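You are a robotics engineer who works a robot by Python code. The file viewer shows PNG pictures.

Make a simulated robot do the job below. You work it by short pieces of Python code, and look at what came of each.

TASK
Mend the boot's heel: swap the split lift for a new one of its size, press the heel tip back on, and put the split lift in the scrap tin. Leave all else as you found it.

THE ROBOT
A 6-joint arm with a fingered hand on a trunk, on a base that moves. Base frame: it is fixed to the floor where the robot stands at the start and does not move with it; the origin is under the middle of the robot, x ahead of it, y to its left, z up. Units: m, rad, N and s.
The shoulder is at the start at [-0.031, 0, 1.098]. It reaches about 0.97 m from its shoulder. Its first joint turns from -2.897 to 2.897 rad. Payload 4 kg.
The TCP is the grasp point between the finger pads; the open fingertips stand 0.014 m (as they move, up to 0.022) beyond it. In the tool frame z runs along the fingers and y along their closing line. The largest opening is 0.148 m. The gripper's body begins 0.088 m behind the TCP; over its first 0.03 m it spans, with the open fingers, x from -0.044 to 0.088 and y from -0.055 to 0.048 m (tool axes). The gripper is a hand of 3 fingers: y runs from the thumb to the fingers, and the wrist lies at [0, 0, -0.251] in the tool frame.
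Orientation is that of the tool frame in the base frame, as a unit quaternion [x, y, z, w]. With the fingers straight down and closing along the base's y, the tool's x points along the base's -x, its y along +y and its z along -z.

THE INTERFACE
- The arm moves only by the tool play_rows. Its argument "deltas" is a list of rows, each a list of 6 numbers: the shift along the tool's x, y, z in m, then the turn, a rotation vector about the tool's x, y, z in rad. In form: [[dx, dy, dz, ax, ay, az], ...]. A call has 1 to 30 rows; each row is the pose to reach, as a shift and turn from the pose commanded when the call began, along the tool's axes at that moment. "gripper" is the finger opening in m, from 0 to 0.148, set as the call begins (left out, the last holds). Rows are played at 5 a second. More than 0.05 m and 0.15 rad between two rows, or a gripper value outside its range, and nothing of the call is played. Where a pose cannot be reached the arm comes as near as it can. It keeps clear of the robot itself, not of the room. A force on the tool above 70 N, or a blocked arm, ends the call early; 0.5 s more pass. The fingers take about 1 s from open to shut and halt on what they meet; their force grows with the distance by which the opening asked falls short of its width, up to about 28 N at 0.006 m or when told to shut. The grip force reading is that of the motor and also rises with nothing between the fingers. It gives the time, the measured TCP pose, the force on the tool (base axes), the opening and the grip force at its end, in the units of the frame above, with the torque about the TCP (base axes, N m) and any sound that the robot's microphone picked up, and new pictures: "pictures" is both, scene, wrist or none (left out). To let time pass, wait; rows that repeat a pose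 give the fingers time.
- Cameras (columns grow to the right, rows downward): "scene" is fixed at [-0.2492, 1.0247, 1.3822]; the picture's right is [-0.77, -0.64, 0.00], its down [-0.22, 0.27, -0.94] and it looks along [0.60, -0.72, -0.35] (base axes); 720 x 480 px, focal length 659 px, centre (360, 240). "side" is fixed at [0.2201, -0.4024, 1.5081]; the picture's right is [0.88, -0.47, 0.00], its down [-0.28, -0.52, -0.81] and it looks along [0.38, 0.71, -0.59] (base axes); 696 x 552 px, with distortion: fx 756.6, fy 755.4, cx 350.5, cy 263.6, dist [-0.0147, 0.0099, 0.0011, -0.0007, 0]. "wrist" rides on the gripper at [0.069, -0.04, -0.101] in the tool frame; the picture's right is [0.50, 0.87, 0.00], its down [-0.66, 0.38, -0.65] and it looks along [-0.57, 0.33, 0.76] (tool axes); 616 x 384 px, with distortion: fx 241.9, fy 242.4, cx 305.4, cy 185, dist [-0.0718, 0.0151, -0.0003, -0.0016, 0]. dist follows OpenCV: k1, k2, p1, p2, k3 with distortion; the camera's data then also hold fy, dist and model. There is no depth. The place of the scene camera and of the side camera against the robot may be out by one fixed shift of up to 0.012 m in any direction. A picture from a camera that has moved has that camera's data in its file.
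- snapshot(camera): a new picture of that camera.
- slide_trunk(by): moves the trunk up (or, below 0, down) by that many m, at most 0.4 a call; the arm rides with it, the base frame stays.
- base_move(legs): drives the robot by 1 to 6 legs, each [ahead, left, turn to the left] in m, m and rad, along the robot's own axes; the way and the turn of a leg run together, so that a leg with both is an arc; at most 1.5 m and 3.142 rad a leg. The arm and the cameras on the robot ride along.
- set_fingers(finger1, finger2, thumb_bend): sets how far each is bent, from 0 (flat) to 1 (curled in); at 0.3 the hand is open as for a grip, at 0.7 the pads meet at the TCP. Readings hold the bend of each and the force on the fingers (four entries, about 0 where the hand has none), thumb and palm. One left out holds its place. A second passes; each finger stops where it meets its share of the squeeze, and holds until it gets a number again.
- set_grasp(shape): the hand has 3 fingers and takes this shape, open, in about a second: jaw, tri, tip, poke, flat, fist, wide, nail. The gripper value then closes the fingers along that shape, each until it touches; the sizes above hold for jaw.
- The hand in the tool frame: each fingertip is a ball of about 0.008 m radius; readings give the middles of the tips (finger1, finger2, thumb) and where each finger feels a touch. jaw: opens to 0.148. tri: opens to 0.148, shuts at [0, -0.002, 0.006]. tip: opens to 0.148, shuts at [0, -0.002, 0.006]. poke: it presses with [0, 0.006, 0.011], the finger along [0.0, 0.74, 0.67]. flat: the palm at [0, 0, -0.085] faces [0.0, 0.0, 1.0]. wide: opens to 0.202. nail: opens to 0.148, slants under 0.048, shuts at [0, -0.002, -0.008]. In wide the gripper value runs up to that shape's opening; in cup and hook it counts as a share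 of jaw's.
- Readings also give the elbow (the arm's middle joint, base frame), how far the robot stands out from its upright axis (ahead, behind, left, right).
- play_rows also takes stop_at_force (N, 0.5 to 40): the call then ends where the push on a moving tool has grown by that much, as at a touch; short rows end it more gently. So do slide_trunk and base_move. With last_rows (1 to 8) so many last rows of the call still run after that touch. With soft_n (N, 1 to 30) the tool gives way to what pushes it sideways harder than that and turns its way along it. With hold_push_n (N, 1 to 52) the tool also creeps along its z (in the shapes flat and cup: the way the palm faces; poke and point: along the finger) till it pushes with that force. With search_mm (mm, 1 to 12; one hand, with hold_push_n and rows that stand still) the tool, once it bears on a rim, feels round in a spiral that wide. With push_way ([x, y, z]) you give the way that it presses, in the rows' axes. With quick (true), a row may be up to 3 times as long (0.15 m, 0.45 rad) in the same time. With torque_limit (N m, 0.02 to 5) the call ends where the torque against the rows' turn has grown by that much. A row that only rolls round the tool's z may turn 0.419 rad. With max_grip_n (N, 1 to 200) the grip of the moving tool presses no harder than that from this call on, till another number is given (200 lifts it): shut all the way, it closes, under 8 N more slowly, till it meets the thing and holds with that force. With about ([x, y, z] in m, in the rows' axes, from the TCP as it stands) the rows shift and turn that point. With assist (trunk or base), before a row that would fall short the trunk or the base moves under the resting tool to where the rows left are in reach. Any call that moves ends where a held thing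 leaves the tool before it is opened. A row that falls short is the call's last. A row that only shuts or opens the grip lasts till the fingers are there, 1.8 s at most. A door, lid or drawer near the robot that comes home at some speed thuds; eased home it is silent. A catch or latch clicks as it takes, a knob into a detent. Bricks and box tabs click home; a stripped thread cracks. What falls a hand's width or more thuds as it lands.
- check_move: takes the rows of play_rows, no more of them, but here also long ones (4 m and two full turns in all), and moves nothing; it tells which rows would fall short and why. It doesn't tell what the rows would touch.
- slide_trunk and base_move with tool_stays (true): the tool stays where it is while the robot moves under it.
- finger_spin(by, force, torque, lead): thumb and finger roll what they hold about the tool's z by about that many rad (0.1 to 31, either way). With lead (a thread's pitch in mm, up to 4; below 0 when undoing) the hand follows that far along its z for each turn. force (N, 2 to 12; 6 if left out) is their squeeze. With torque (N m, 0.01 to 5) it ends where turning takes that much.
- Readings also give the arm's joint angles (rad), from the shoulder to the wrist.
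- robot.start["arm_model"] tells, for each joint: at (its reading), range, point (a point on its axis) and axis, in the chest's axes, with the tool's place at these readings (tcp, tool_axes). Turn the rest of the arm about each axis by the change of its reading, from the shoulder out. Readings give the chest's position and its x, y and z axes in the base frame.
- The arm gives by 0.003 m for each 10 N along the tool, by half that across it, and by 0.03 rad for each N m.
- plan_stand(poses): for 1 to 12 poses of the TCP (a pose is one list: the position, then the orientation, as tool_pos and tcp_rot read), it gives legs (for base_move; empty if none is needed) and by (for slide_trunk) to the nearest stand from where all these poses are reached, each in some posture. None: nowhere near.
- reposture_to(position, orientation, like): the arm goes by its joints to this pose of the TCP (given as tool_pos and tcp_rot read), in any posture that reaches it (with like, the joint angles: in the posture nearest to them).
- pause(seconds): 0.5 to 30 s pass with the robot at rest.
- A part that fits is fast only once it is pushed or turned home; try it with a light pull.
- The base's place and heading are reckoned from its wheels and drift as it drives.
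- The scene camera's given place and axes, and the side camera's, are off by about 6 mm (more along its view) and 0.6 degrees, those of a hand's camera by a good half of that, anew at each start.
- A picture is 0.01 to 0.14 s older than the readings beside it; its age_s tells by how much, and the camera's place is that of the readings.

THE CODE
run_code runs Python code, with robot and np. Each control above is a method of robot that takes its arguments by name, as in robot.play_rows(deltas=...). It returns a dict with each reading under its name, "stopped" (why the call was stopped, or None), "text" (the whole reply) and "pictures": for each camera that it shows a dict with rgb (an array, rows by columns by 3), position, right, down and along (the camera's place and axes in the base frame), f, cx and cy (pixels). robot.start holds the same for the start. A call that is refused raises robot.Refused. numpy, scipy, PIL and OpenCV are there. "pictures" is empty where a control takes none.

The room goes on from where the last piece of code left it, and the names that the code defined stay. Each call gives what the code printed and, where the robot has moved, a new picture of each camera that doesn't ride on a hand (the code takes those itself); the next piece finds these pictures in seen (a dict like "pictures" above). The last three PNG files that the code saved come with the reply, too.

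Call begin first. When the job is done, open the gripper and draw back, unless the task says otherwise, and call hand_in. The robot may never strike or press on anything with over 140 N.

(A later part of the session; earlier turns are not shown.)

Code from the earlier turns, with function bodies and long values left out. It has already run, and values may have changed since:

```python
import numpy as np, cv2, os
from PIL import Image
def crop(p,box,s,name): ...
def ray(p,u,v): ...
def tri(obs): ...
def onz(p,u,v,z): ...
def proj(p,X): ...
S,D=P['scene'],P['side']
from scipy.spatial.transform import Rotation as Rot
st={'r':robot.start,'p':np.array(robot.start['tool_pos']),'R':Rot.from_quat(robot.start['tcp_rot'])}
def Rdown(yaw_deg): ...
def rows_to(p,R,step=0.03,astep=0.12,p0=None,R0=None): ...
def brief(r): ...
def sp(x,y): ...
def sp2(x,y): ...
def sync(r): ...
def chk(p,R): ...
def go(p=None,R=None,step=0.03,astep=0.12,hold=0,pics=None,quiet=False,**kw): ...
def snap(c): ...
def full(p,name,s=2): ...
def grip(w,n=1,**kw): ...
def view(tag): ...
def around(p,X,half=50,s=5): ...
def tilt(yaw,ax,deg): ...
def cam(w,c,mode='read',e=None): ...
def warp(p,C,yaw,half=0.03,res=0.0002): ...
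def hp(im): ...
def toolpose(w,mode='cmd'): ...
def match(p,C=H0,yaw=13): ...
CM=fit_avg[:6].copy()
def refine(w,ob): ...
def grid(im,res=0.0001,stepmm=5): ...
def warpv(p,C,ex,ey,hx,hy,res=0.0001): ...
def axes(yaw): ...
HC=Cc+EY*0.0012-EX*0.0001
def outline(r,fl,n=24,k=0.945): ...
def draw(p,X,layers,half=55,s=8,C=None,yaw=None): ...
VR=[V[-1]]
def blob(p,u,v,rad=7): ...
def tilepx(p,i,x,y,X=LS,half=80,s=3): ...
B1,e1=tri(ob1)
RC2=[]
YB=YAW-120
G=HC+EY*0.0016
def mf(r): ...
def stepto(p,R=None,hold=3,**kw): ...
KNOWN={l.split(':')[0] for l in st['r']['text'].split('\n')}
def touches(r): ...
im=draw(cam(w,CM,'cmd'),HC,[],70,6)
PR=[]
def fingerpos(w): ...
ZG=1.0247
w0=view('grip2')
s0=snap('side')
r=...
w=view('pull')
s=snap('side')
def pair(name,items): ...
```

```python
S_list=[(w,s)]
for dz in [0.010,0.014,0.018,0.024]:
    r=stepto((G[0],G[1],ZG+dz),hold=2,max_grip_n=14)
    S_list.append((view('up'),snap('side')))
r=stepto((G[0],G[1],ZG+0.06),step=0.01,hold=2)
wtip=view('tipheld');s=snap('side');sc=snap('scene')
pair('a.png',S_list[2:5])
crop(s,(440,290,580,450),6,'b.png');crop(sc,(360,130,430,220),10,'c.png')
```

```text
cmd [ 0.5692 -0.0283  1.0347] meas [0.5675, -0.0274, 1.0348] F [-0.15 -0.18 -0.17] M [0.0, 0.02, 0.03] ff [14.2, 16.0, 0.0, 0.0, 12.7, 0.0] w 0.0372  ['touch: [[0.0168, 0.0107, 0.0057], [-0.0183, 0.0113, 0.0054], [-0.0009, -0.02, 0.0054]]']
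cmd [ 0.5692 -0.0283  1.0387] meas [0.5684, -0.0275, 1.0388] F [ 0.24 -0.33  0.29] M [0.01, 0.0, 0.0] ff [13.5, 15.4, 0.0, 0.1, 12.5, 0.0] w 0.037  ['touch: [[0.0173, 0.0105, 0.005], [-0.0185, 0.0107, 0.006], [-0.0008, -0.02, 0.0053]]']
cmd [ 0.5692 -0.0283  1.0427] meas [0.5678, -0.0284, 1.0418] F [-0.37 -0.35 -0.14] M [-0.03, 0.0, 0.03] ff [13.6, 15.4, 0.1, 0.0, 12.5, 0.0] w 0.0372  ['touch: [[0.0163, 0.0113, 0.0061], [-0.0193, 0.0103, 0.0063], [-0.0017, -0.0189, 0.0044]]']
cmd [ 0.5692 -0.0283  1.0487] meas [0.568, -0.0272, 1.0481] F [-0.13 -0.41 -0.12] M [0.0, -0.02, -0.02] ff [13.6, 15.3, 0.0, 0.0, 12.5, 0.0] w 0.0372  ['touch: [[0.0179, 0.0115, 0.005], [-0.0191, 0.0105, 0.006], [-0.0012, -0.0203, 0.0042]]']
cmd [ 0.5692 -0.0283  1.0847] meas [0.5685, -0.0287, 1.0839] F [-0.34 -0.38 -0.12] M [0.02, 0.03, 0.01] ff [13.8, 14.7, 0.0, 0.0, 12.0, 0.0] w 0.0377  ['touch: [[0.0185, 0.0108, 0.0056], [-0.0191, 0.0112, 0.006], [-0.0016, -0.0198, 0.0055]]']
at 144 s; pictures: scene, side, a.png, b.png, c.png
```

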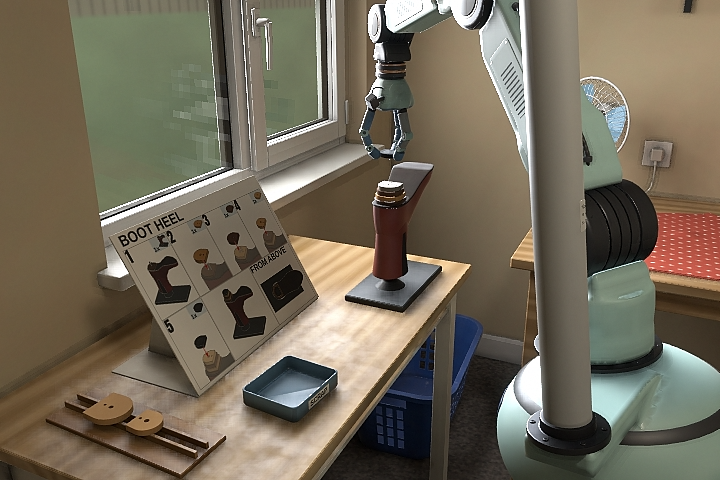

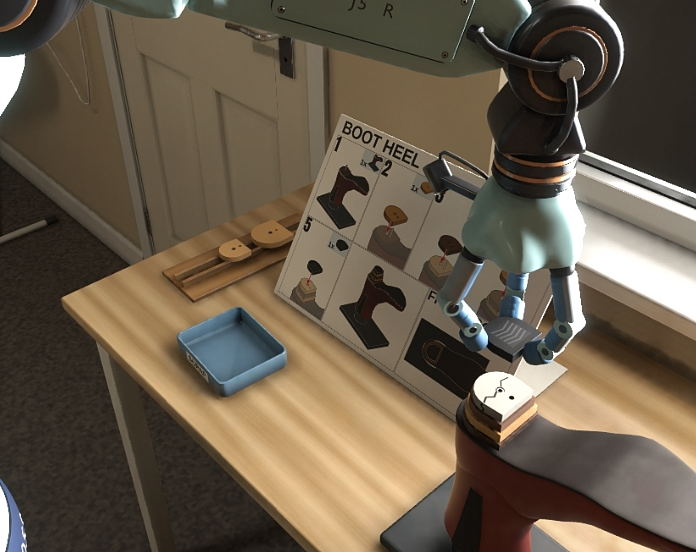

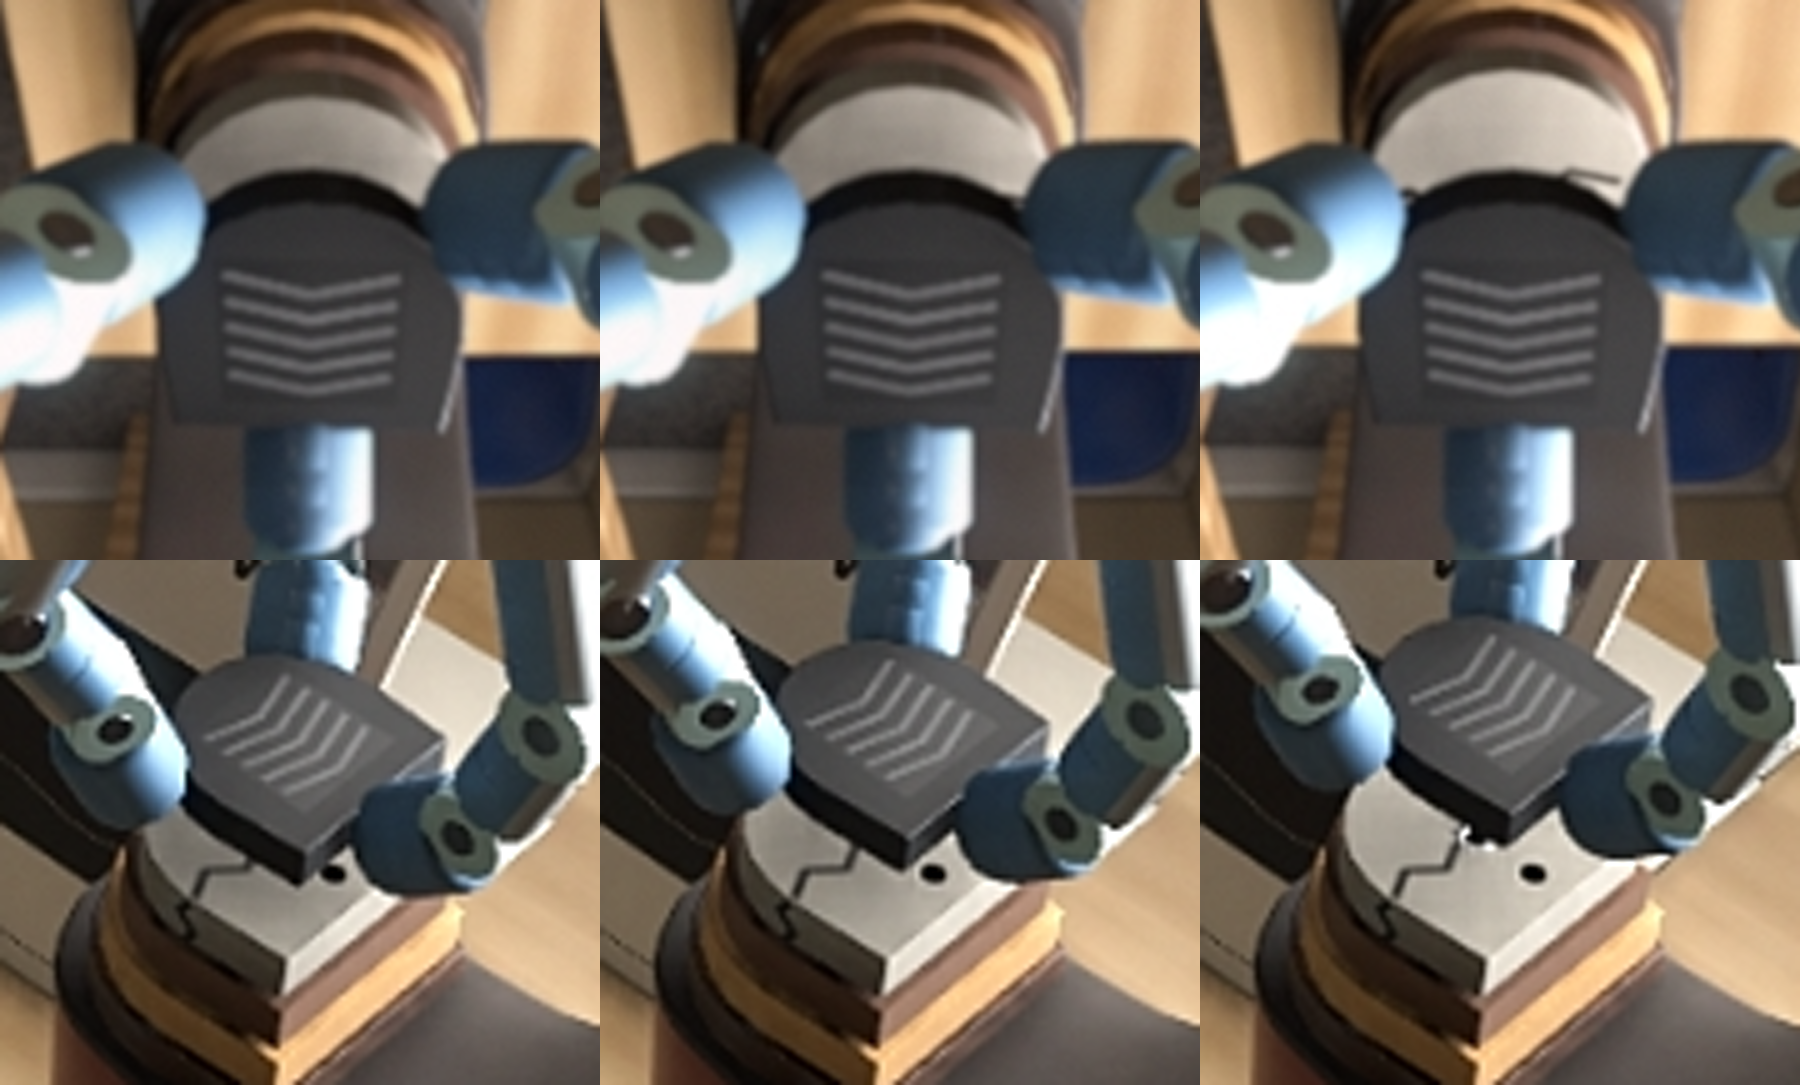

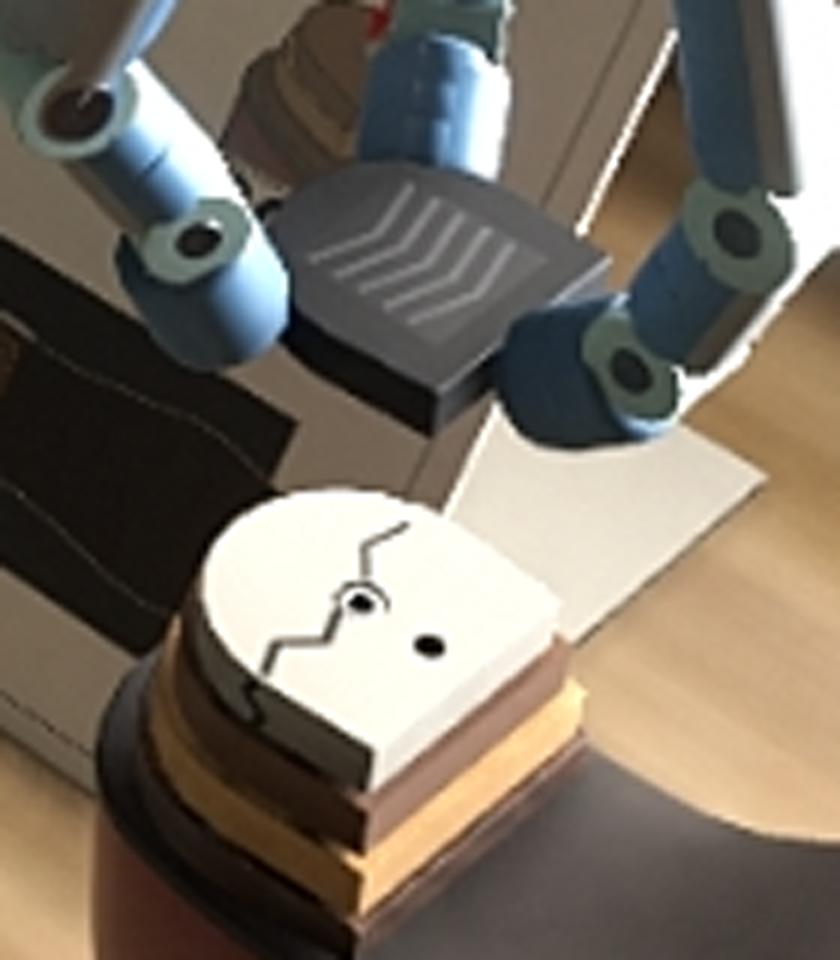

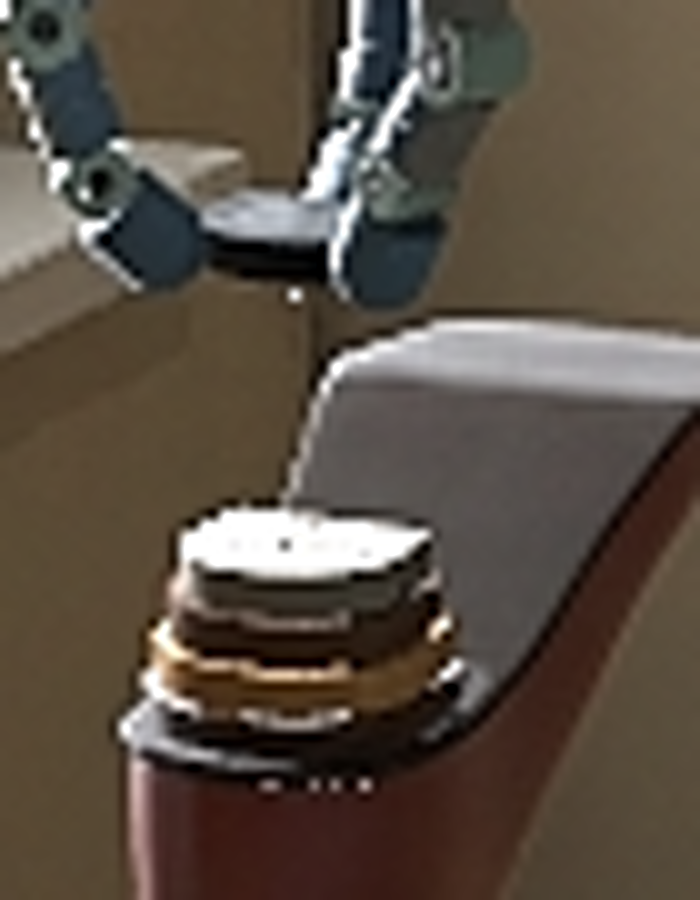

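```python
full(wtip,'c.png',2)
pv=np.array([0.43,-0.06,1.20]);print(proj(D,pv))
h=D['position']-pv;h[2]=0;h/=np.linalg.norm(h)
ax=np.cross([0,0,-1.],h)
Rv=Rot.from_rotvec(ax*np.radians(48))*Rdown(YB);print(Rv.apply([0,0,1]),chk(pv,Rv))
go((G[0],G[1],1.15),quiet=True)
go(pv,Rdown(YB),quiet=True)
r=go(pv,Rv,hold=2,astep=0.1)
s=snap('side');im,_=around(s,pv,60,8);Image.fromarray(im).save('a.png');sv1=s;pose_sv1=(st['p'].copy(),st['R'])
```

```text
[[388.1031 281.6656]]
[-0.3884 -0.6336 -0.6691] every row is in reach
fingertips at the last pose, as now bent (base frame): [[0.441, -0.053, 1.179], [0.437, -0.084, 1.21], [0.404, -0.055, 1.202]]
pos [0.4282, -0.0599, 1.2011] err mm [-1.8  0.1  1.1] rot err deg [ 0.13 -0.03  0.37] F [0.4, 0.1, -0.1] M [0.02, -0.01, 0.02] w 0.0377 g 14.0 ff [13.6, 14.6, 0.0, 0.0, 11.8, 0.1] stop None []
at 149 s; pictures: scene, side, c.png, a.png
```

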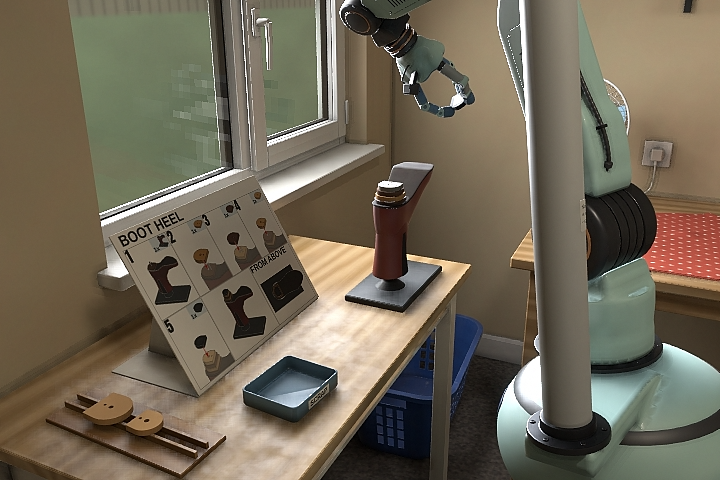

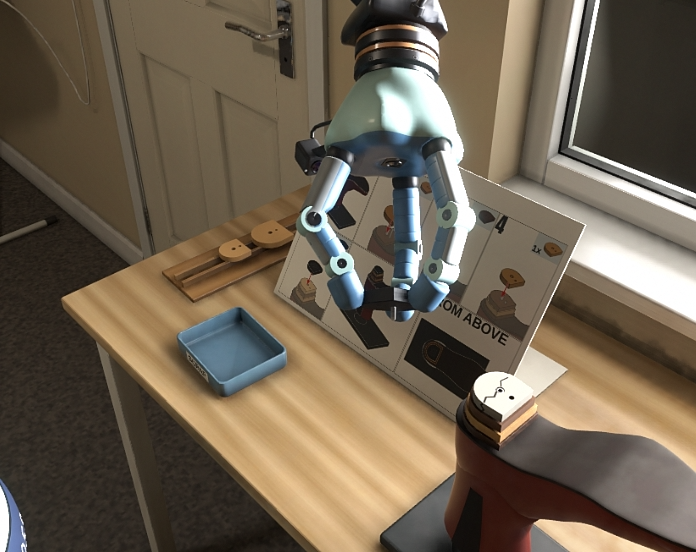

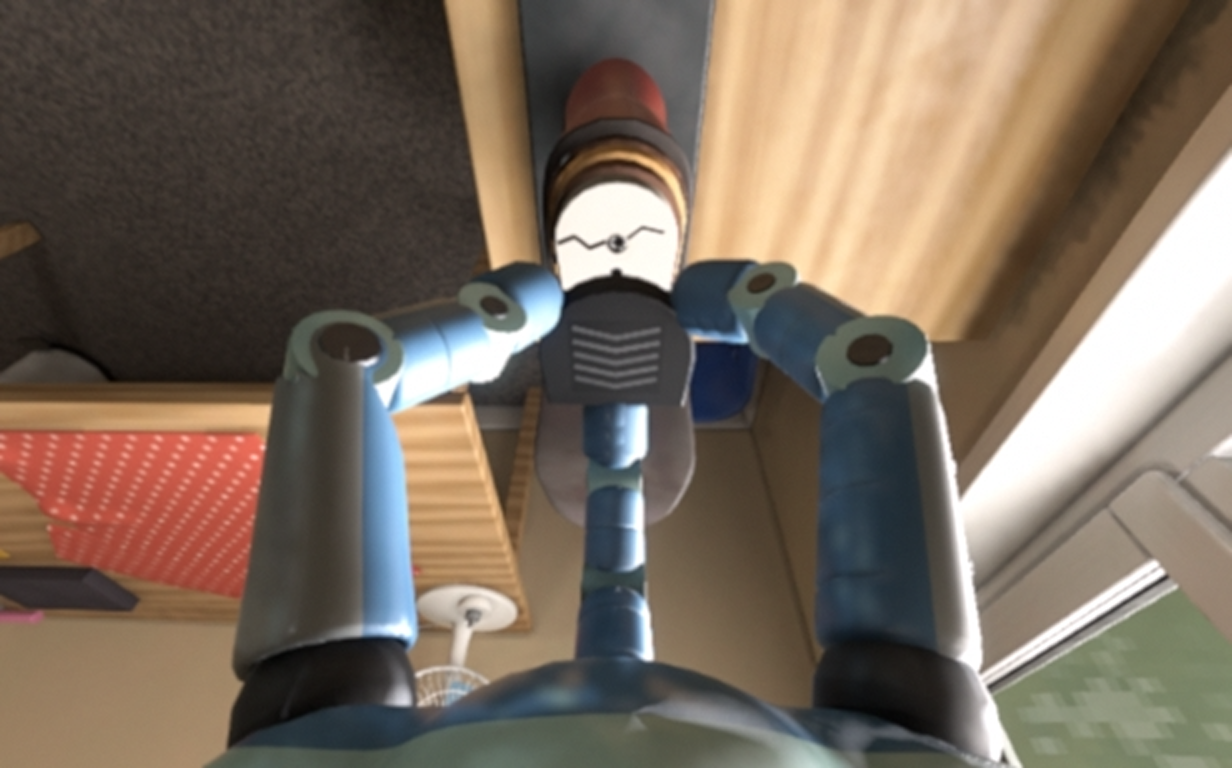

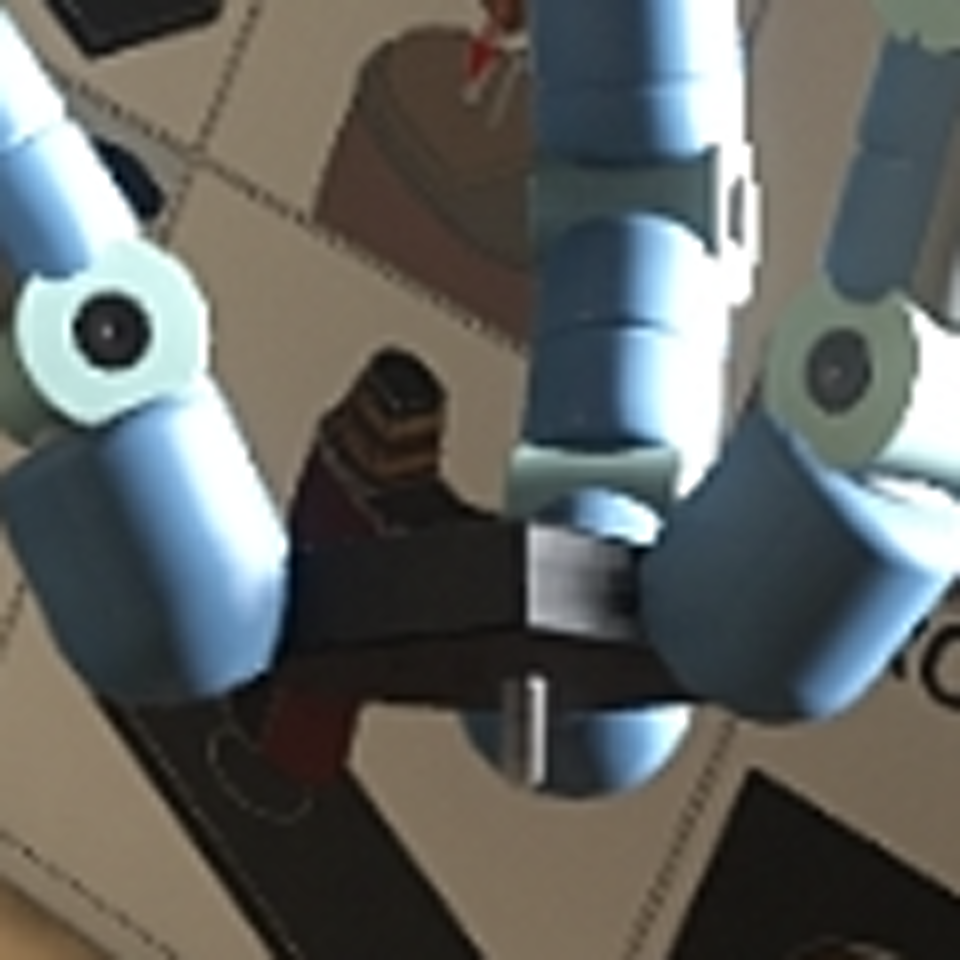

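```python
r=go(pv,Rdown(YB),astep=0.1)
RA=[cam(w,CM,'avg') for w in VR]
Xe=np.array([0.425,0.58,0.775])
tl=[]
for i in (0,1,2,6):
    im,o=around(RA[i],Xe,70,5);tl.append(im);print(i,o)
Image.fromarray(np.vstack([np.hstack(tl[:2]),np.hstack(tl[2:])])).save('a.png')
# rail-top height from parallax between views along / across the rails
ex,ey=axes(101.7)
for z in (0.774,0.776,0.778,0.780,0.782):
    out=[]
    for p in (RC2[1],RC2[3],RC2[2]):
        xs=np.arange(-0.05,0.05,0.0001)
        X=np.array([B1[0],B1[1],z])+xs[None,:,None]*ex+np.linspace(0.035,0.05,10)[:,None,None]*ey
        uv=proj(p,X.reshape(-1,3)).reshape(10,-1,2).astype(np.float32)
        pr=cv2.remap(p['rgb'][...,0].astype(np.float32),uv[...,0],uv[...,1],cv2.INTER_CUBIC).mean(0)
        g=np.gradient(cv2.GaussianBlur(pr[None],(0,0),3)[0]);m=(xs>-0.014)&(xs<-0.002);m2=(xs>0.01)&(xs<0.022)
        out.append((round(xs[m][g[m].argmin()]*1000,1),round(xs[m2][g[m2].argmin()]*1000,1)))
    print(z,out)
```

```text
pos [0.4291, -0.0624, 1.2015] err mm [-0.9 -2.4  1.5] rot err deg [ 0.37 -0.3   0.13] F [-0.6, -0.4, 0.2] M [-0.01, 0.0, -0.03] w 0.0377 g 14.1 ff [13.5, 15.3, 0.0, 0.1, 11.7, 0.1] stop None []
0 (225, -37)
1 (231, -140)
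2 (229, -159)
6 (238, -10)
0.774 [(np.float64(-9.5), np.float64(15.0)), (np.float64(-11.3), np.float64(13.0)), (np.float64(-10.9), np.float64(13.7))]
0.776 [(np.float64(-9.3), np.float64(14.8)), (np.float64(-10.1), np.float64(13.9)), (np.float64(-9.9), np.float64(14.4))]
0.778 [(np.float64(-9.2), np.float64(14.6)), (np.float64(-8.9), np.float64(14.8)), (np.float64(-9.0), np.float64(15.0))]
0.78 [(np.float64(-9.0), np.float64(14.5)), (np.float64(-7.7), np.float64(15.7)), (np.float64(-8.2), np.float64(15.4))]
0.782 [(np.float64(-8.9), np.float64(14.3)), (np.float64(-6.5), np.float64(16.6)), (np.float64(-7.1), np.float64(16.2))]
at 151 s; pictures: scene, side, a.png
```

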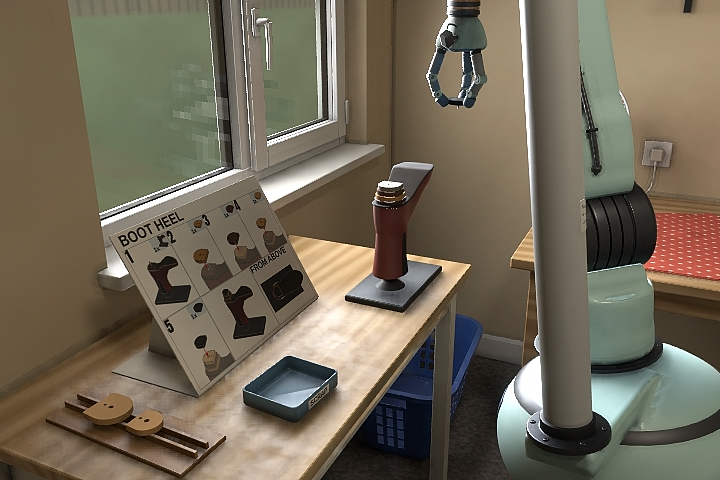

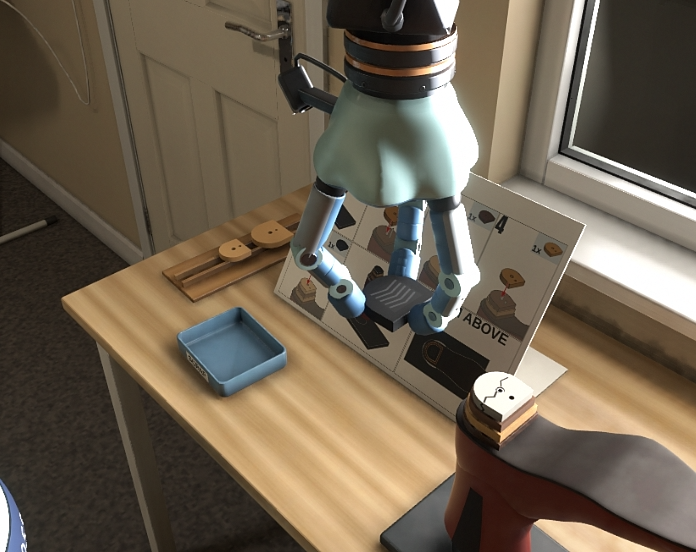

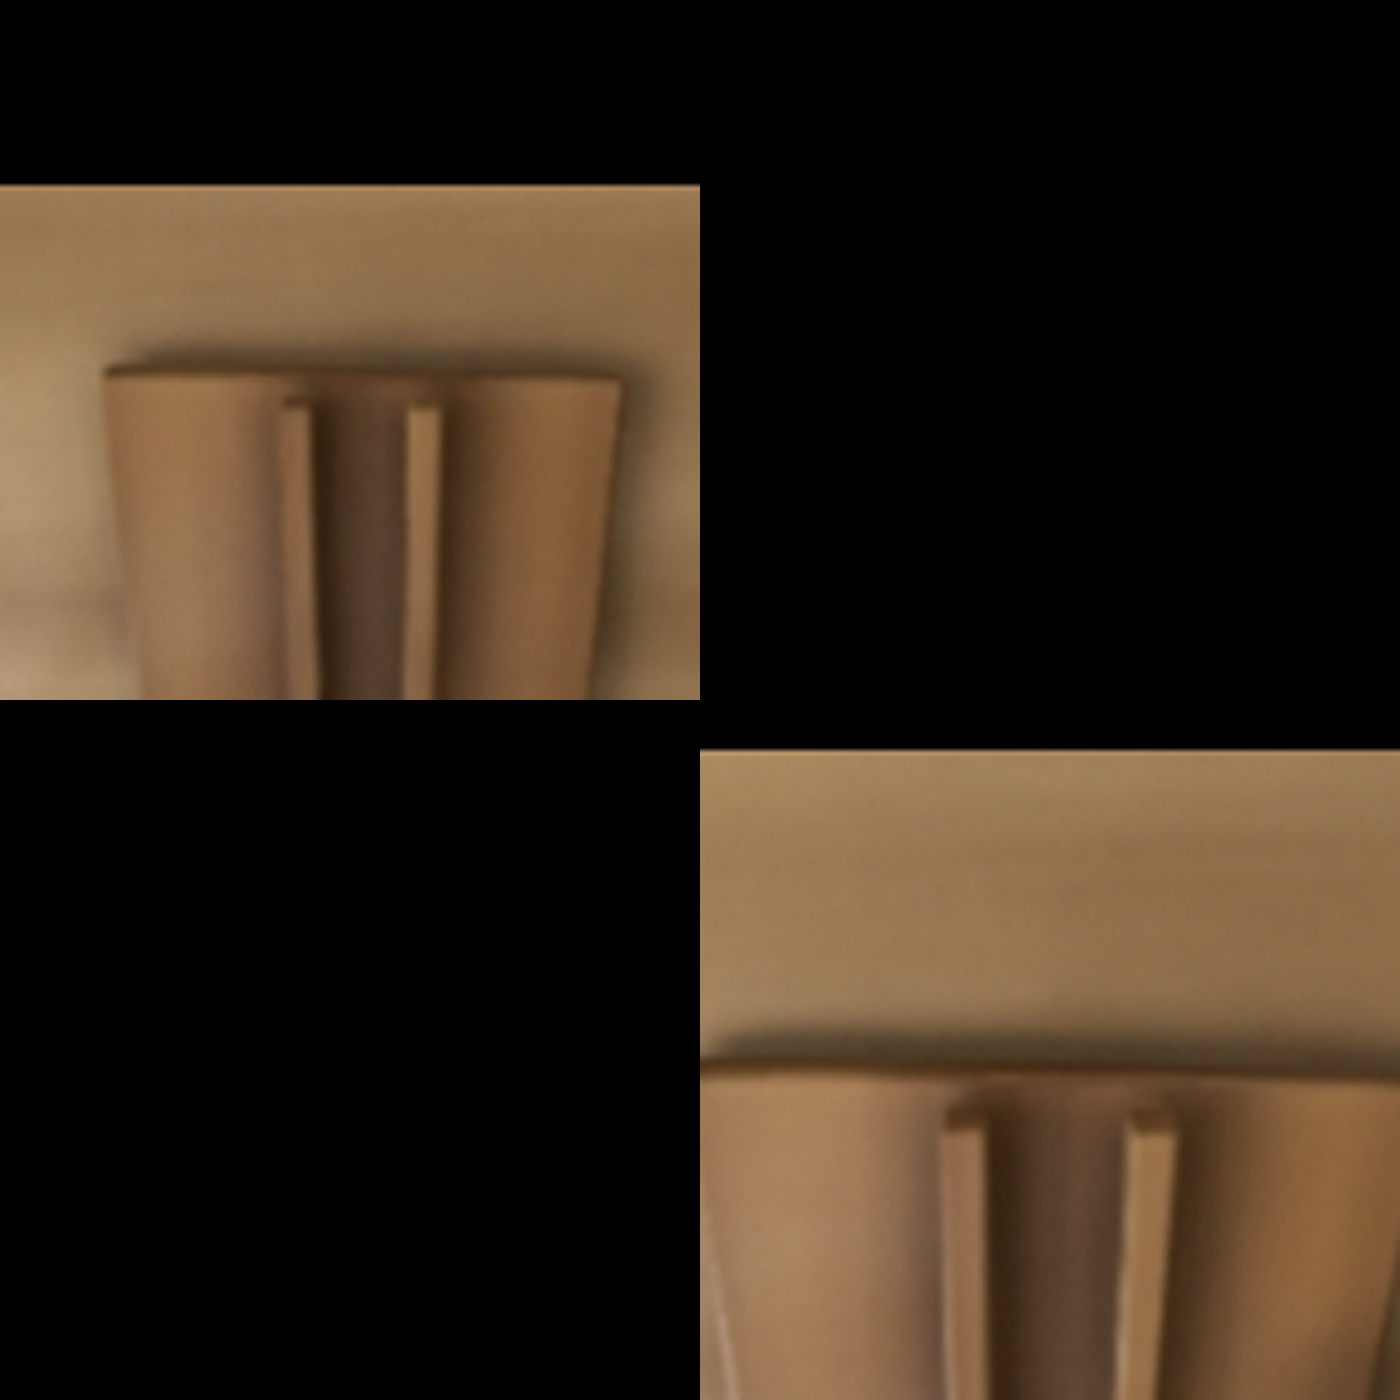

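```python
ZR=0.7777
e1=onz(RA[6],290.6,76.0,ZR);e2=onz(RA[6],328.0,76.2,ZR);em=(e1+e2)/2
ex,ey=axes(101.7);m2=np.array([B1[0],B1[1],ZR])+ey*0.0425+ex*0.0028*1-ex*0.0
# edges above: left rail's inner edge -9.1, right rail's outer edge 14.7 -> centre = -9.1+9
m2=np.array([B1[0],B1[1],ZR])+ey*0.0425-ex*0.0002
print(e1,e2,np.linalg.norm(e1-e2),em,m2,np.linalg.norm(em-m2),np.degrees(np.arctan2(*(m2-em)[[1,0]])))
ua=(m2-em)/np.linalg.norm(m2-em);RY=np.degrees(np.arctan2(ua[1],ua[0]))
PT=m2-ua*0.04
YR=RY+90-120
print(PT,YR)
go((0.43,0.25,1.10),Rdown(-60),quiet=True,step=0.025)
go((PT[0],PT[1],0.90),Rdown(YR),quiet=True,step=0.025)
r=stepto((PT[0],PT[1],ZR+0.0105+0.02),step=0.015);touches(r)
w=view('railhover');full(w,'a.png',2)
```

```text
[0.4355 0.5717 0.7777] [0.4304 0.5942 0.7777] 0.023099524902687282 [0.4329 0.583  0.7777] [0.4953 0.596  0.7777] 0.06374002133849004 11.814247944982931
[0.4562 0.5878 0.7777] -18.185752055017076
cmd [0.4562 0.5878 0.8082] meas [0.4542, 0.5878, 0.8099] F [ 0.3   0.17 -0.4 ] M [-0.01, -0.01, 0.02] ff [12.3, 14.6, 0.1, 0.0, 11.8, 0.1] w 0.0384  ['touch: [[0.0171, 0.0108, 0.0064], [-0.0193, 0.0099, 0.0052], [-0.0011, -0.0195, 0.0056]]']
tips [[0.0222, 0.0126, 0.0054], [-0.023, 0.0142, 0.0053], [-0.0001, -0.0236, 0.0052]] r [25.5 27.  23.6] w 0.0384 g 13.9 ff [12.3, 14.6, 0.1, 0.0, 11.8, 0.1] F [ 0.3   0.17 -0.4 ] M [-0.01, -0.01, 0.02]
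  touch [[0.0171, 0.0108, 0.0064], [-0.0193, 0.0099, 0.0052], [-0.0011, -0.0195, 0.0056]] ['r20.2 zt6.4 zw0.8018', 'r21.7 zt5.2 zw0.8030', 'r19.5 zt5.6 zw0.8026']
at 160 s; pictures: scene, side, a.png
```

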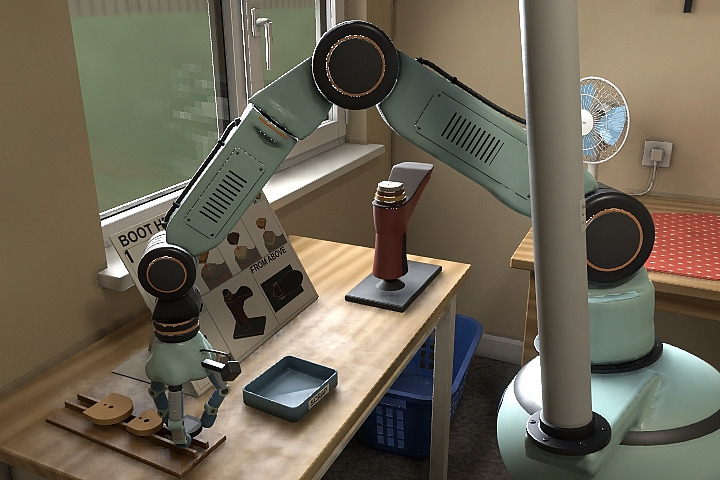

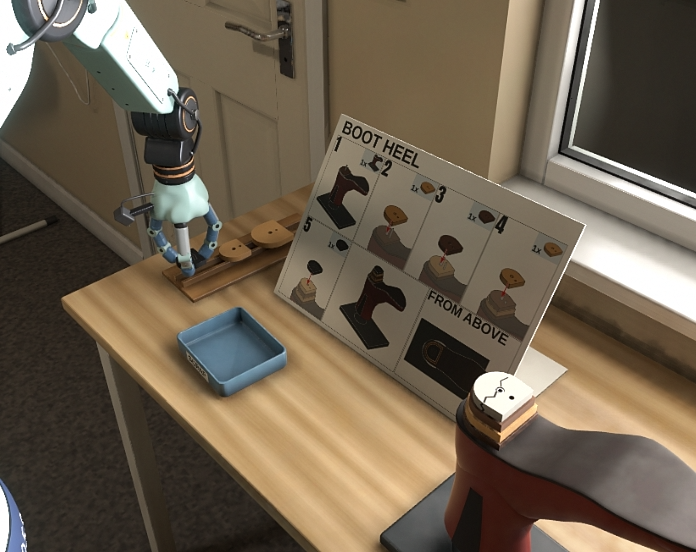

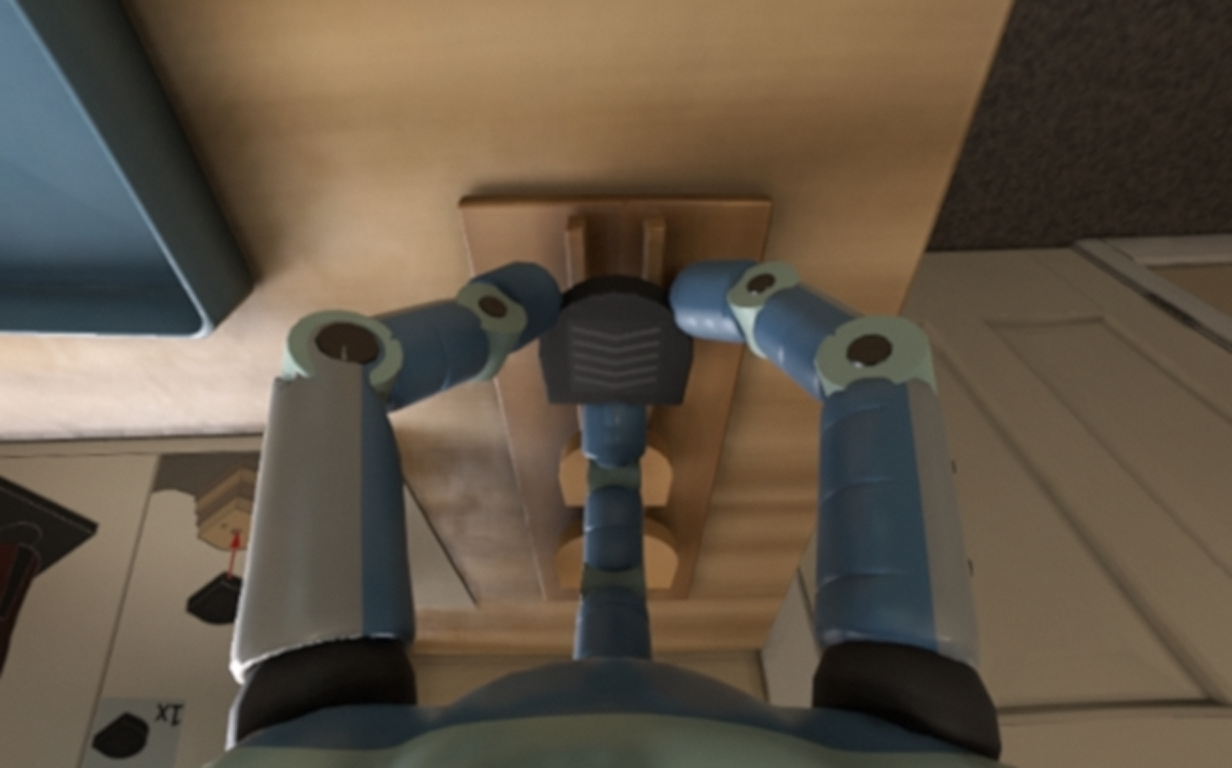

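```python
PT=m2-ua*0.036
KNOWN|={'touch'}
r=stepto((PT[0],PT[1],ZR+0.0105+0.009),step=0.005)
z=ZR+0.0105+0.004
while z>ZR+0.0105-0.004:
    r=stepto((PT[0],PT[1],z))
    if mf(r)[2]>1.2: break
    z-=0.0008
touches(r)
w=view('railtouch');crop(w,(200,80,416,260),5,'a.png');crop(snap('scene'),(130,390,240,480),9,'b.png')
```

```text
cmd [0.4601 0.5887 0.7972] meas [0.4585, 0.5878, 0.7986] F [-0.03  0.32 -0.2 ] M [0.02, 0.01, 0.0] ff [12.2, 14.6, 0.0, 0.0, 11.7, 0.0] w 0.0383  []
cmd [0.4601 0.5887 0.7922] meas [0.458, 0.5884, 0.7938] F [-0.24 -0.22 -0.28] M [0.0, -0.01, 0.0] ff [12.2, 14.5, 0.1, 0.0, 11.6, 0.1] w 0.0383  []
cmd [0.4601 0.5887 0.7914] meas [0.4576, 0.5871, 0.793] F [-0.02 -0.15  0.06] M [0.01, 0.0, 0.0] ff [12.1, 14.5, 0.0, 0.0, 11.7, 0.0] w 0.0383  []
cmd [0.4601 0.5887 0.7906] meas [0.4591, 0.5878, 0.7917] F [-0.19  0.13 -0.1 ] M [-0.03, 0.02, 0.02] ff [12.2, 14.5, 0.1, 0.0, 11.6, 0.0] w 0.0383  []
cmd [0.4601 0.5887 0.7898] meas [0.4591, 0.5878, 0.7917] F [ 0.03 -0.12  0.3 ] M [0.02, 0.01, 0.03] ff [12.2, 14.5, 0.0, 0.0, 11.7, 0.0] w 0.0383  []
cmd [0.4601 0.5887 0.789 ] meas [0.4582, 0.5876, 0.7905] F [0.24 0.   0.05] M [-0.01, 0.01, 0.04] ff [12.3, 14.5, 0.0, 0.0, 11.8, 0.0] w 0.0383  []
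cmd [0.4601 0.5887 0.7882] meas [0.4582, 0.5876, 0.7905] F [ 0.16  0.42 -0.47] M [0.0, 0.01, -0.01] ff [12.1, 14.5, 0.1, 0.0, 11.7, 0.0] w 0.0383  []
cmd [0.4601 0.5887 0.7874] meas [0.4596, 0.588, 0.7901] F [0.   0.13 1.89] M [-0.02, -0.02, 0.0] ff [12.4, 14.7, 0.0, 0.0, 11.9, 0.1] w 0.0384  []
tips [[0.0222, 0.0126, 0.0054], [-0.0231, 0.0126, 0.0047], [-0.0001, -0.0236, 0.0052]] r [25.5 26.3 23.6] w 0.0384 g 13.8 ff [12.4, 14.7, 0.0, 0.0, 11.9, 0.1] F [0.   0.13 1.89] M [-0.02, -0.02, 0.0]
  touch [[0.0171, 0.0112, 0.0054], [-0.0186, 0.0109, 0.0057], [-0.0017, -0.0198, 0.0056]] ['r20.4 zt5.4 zw0.7820', 'r21.6 zt5.7 zw0.7817', 'r19.9 zt5.6 zw0.7818']
at 168 s; pictures: scene, side, a.png, b.png
```

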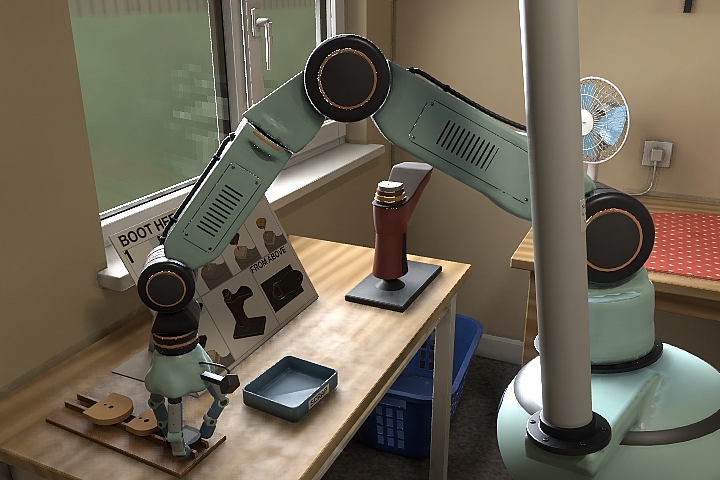

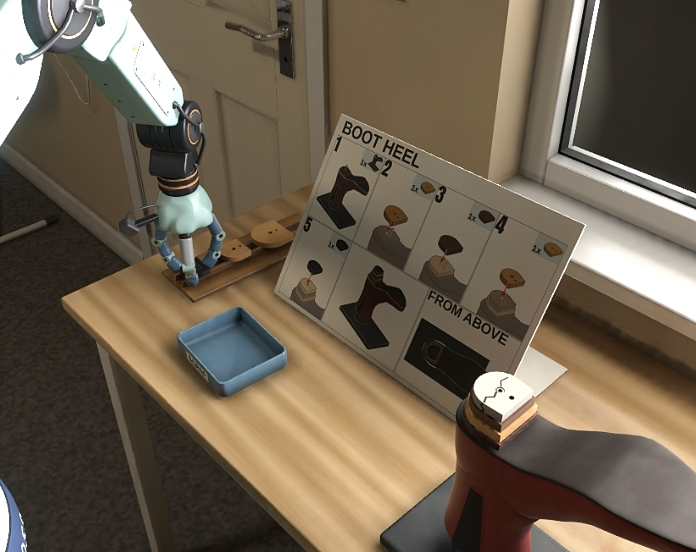

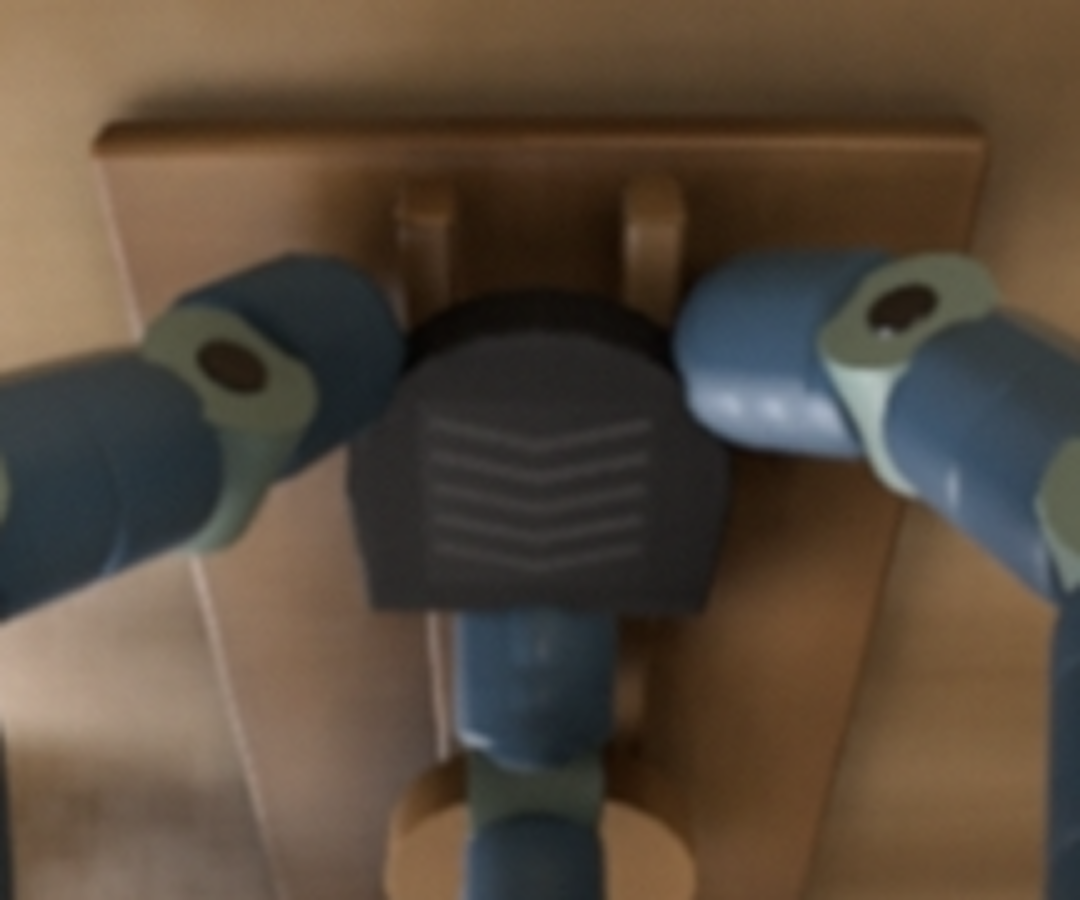

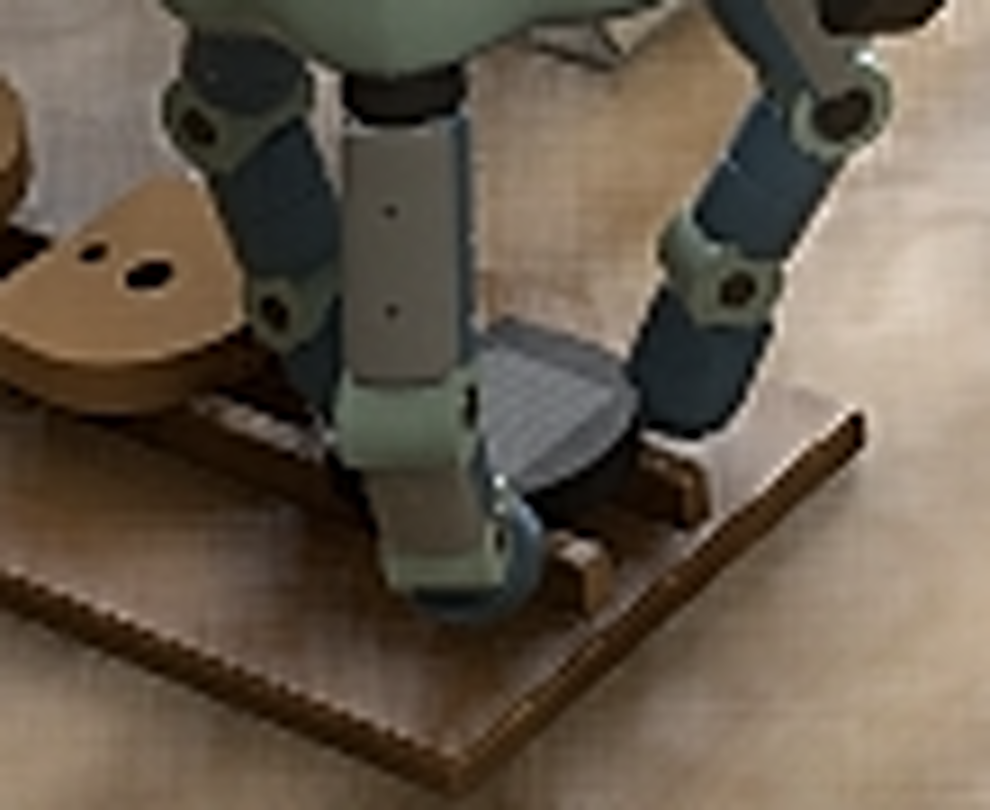

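```python
r=stepto((PT[0],PT[1],0.7878))
r=grip(0.0,3,max_grip_n=4)
r=grip(0.052,4);touches(r)
wrel=view('tiprel')
r=stepto((PT[0],PT[1],0.82),step=0.008)
w=view('tiponrail')
Image.fromarray(np.hstack([cv2.resize(q['rgb'][70:260,220:396],None,fx=4,fy=4,interpolation=cv2.INTER_CUBIC) for q in (wrel,w)])).save('a.png')
crop(snap('scene'),(130,390,240,480),9,'b.png')
```

```text
cmd [0.4601 0.5887 0.7878] meas [0.4601, 0.5884, 0.7903] F [ 0.28 -0.07  1.29] M [-0.02, 0.01, -0.04] ff [12.2, 14.5, 0.0, 0.0, 12.1, 0.0] w 0.0384  []
tips [[0.0286, 0.0173, 0.0056], [-0.029, 0.0173, 0.0058], [0.0008, -0.0345, 0.0063]] r [33.4 33.8 34.5] w 0.0517 g 0.1 ff [0.0, 0.0, 0.0, 0.0, 0.1, 0.1] F [-0.18 -0.08  0.62] M [-0.01, -0.02, 0.01]
cmd [0.4601 0.5887 0.82  ] meas [0.4576, 0.5893, 0.8213] F [-0.01 -0.05  0.49] M [-0.02, 0.0, -0.02] ff [0.0, 0.0, 0.0, 0.0, 0.0, 0.0] w 0.0518  []
at 173 s; pictures: scene, side, a.png, b.png
```

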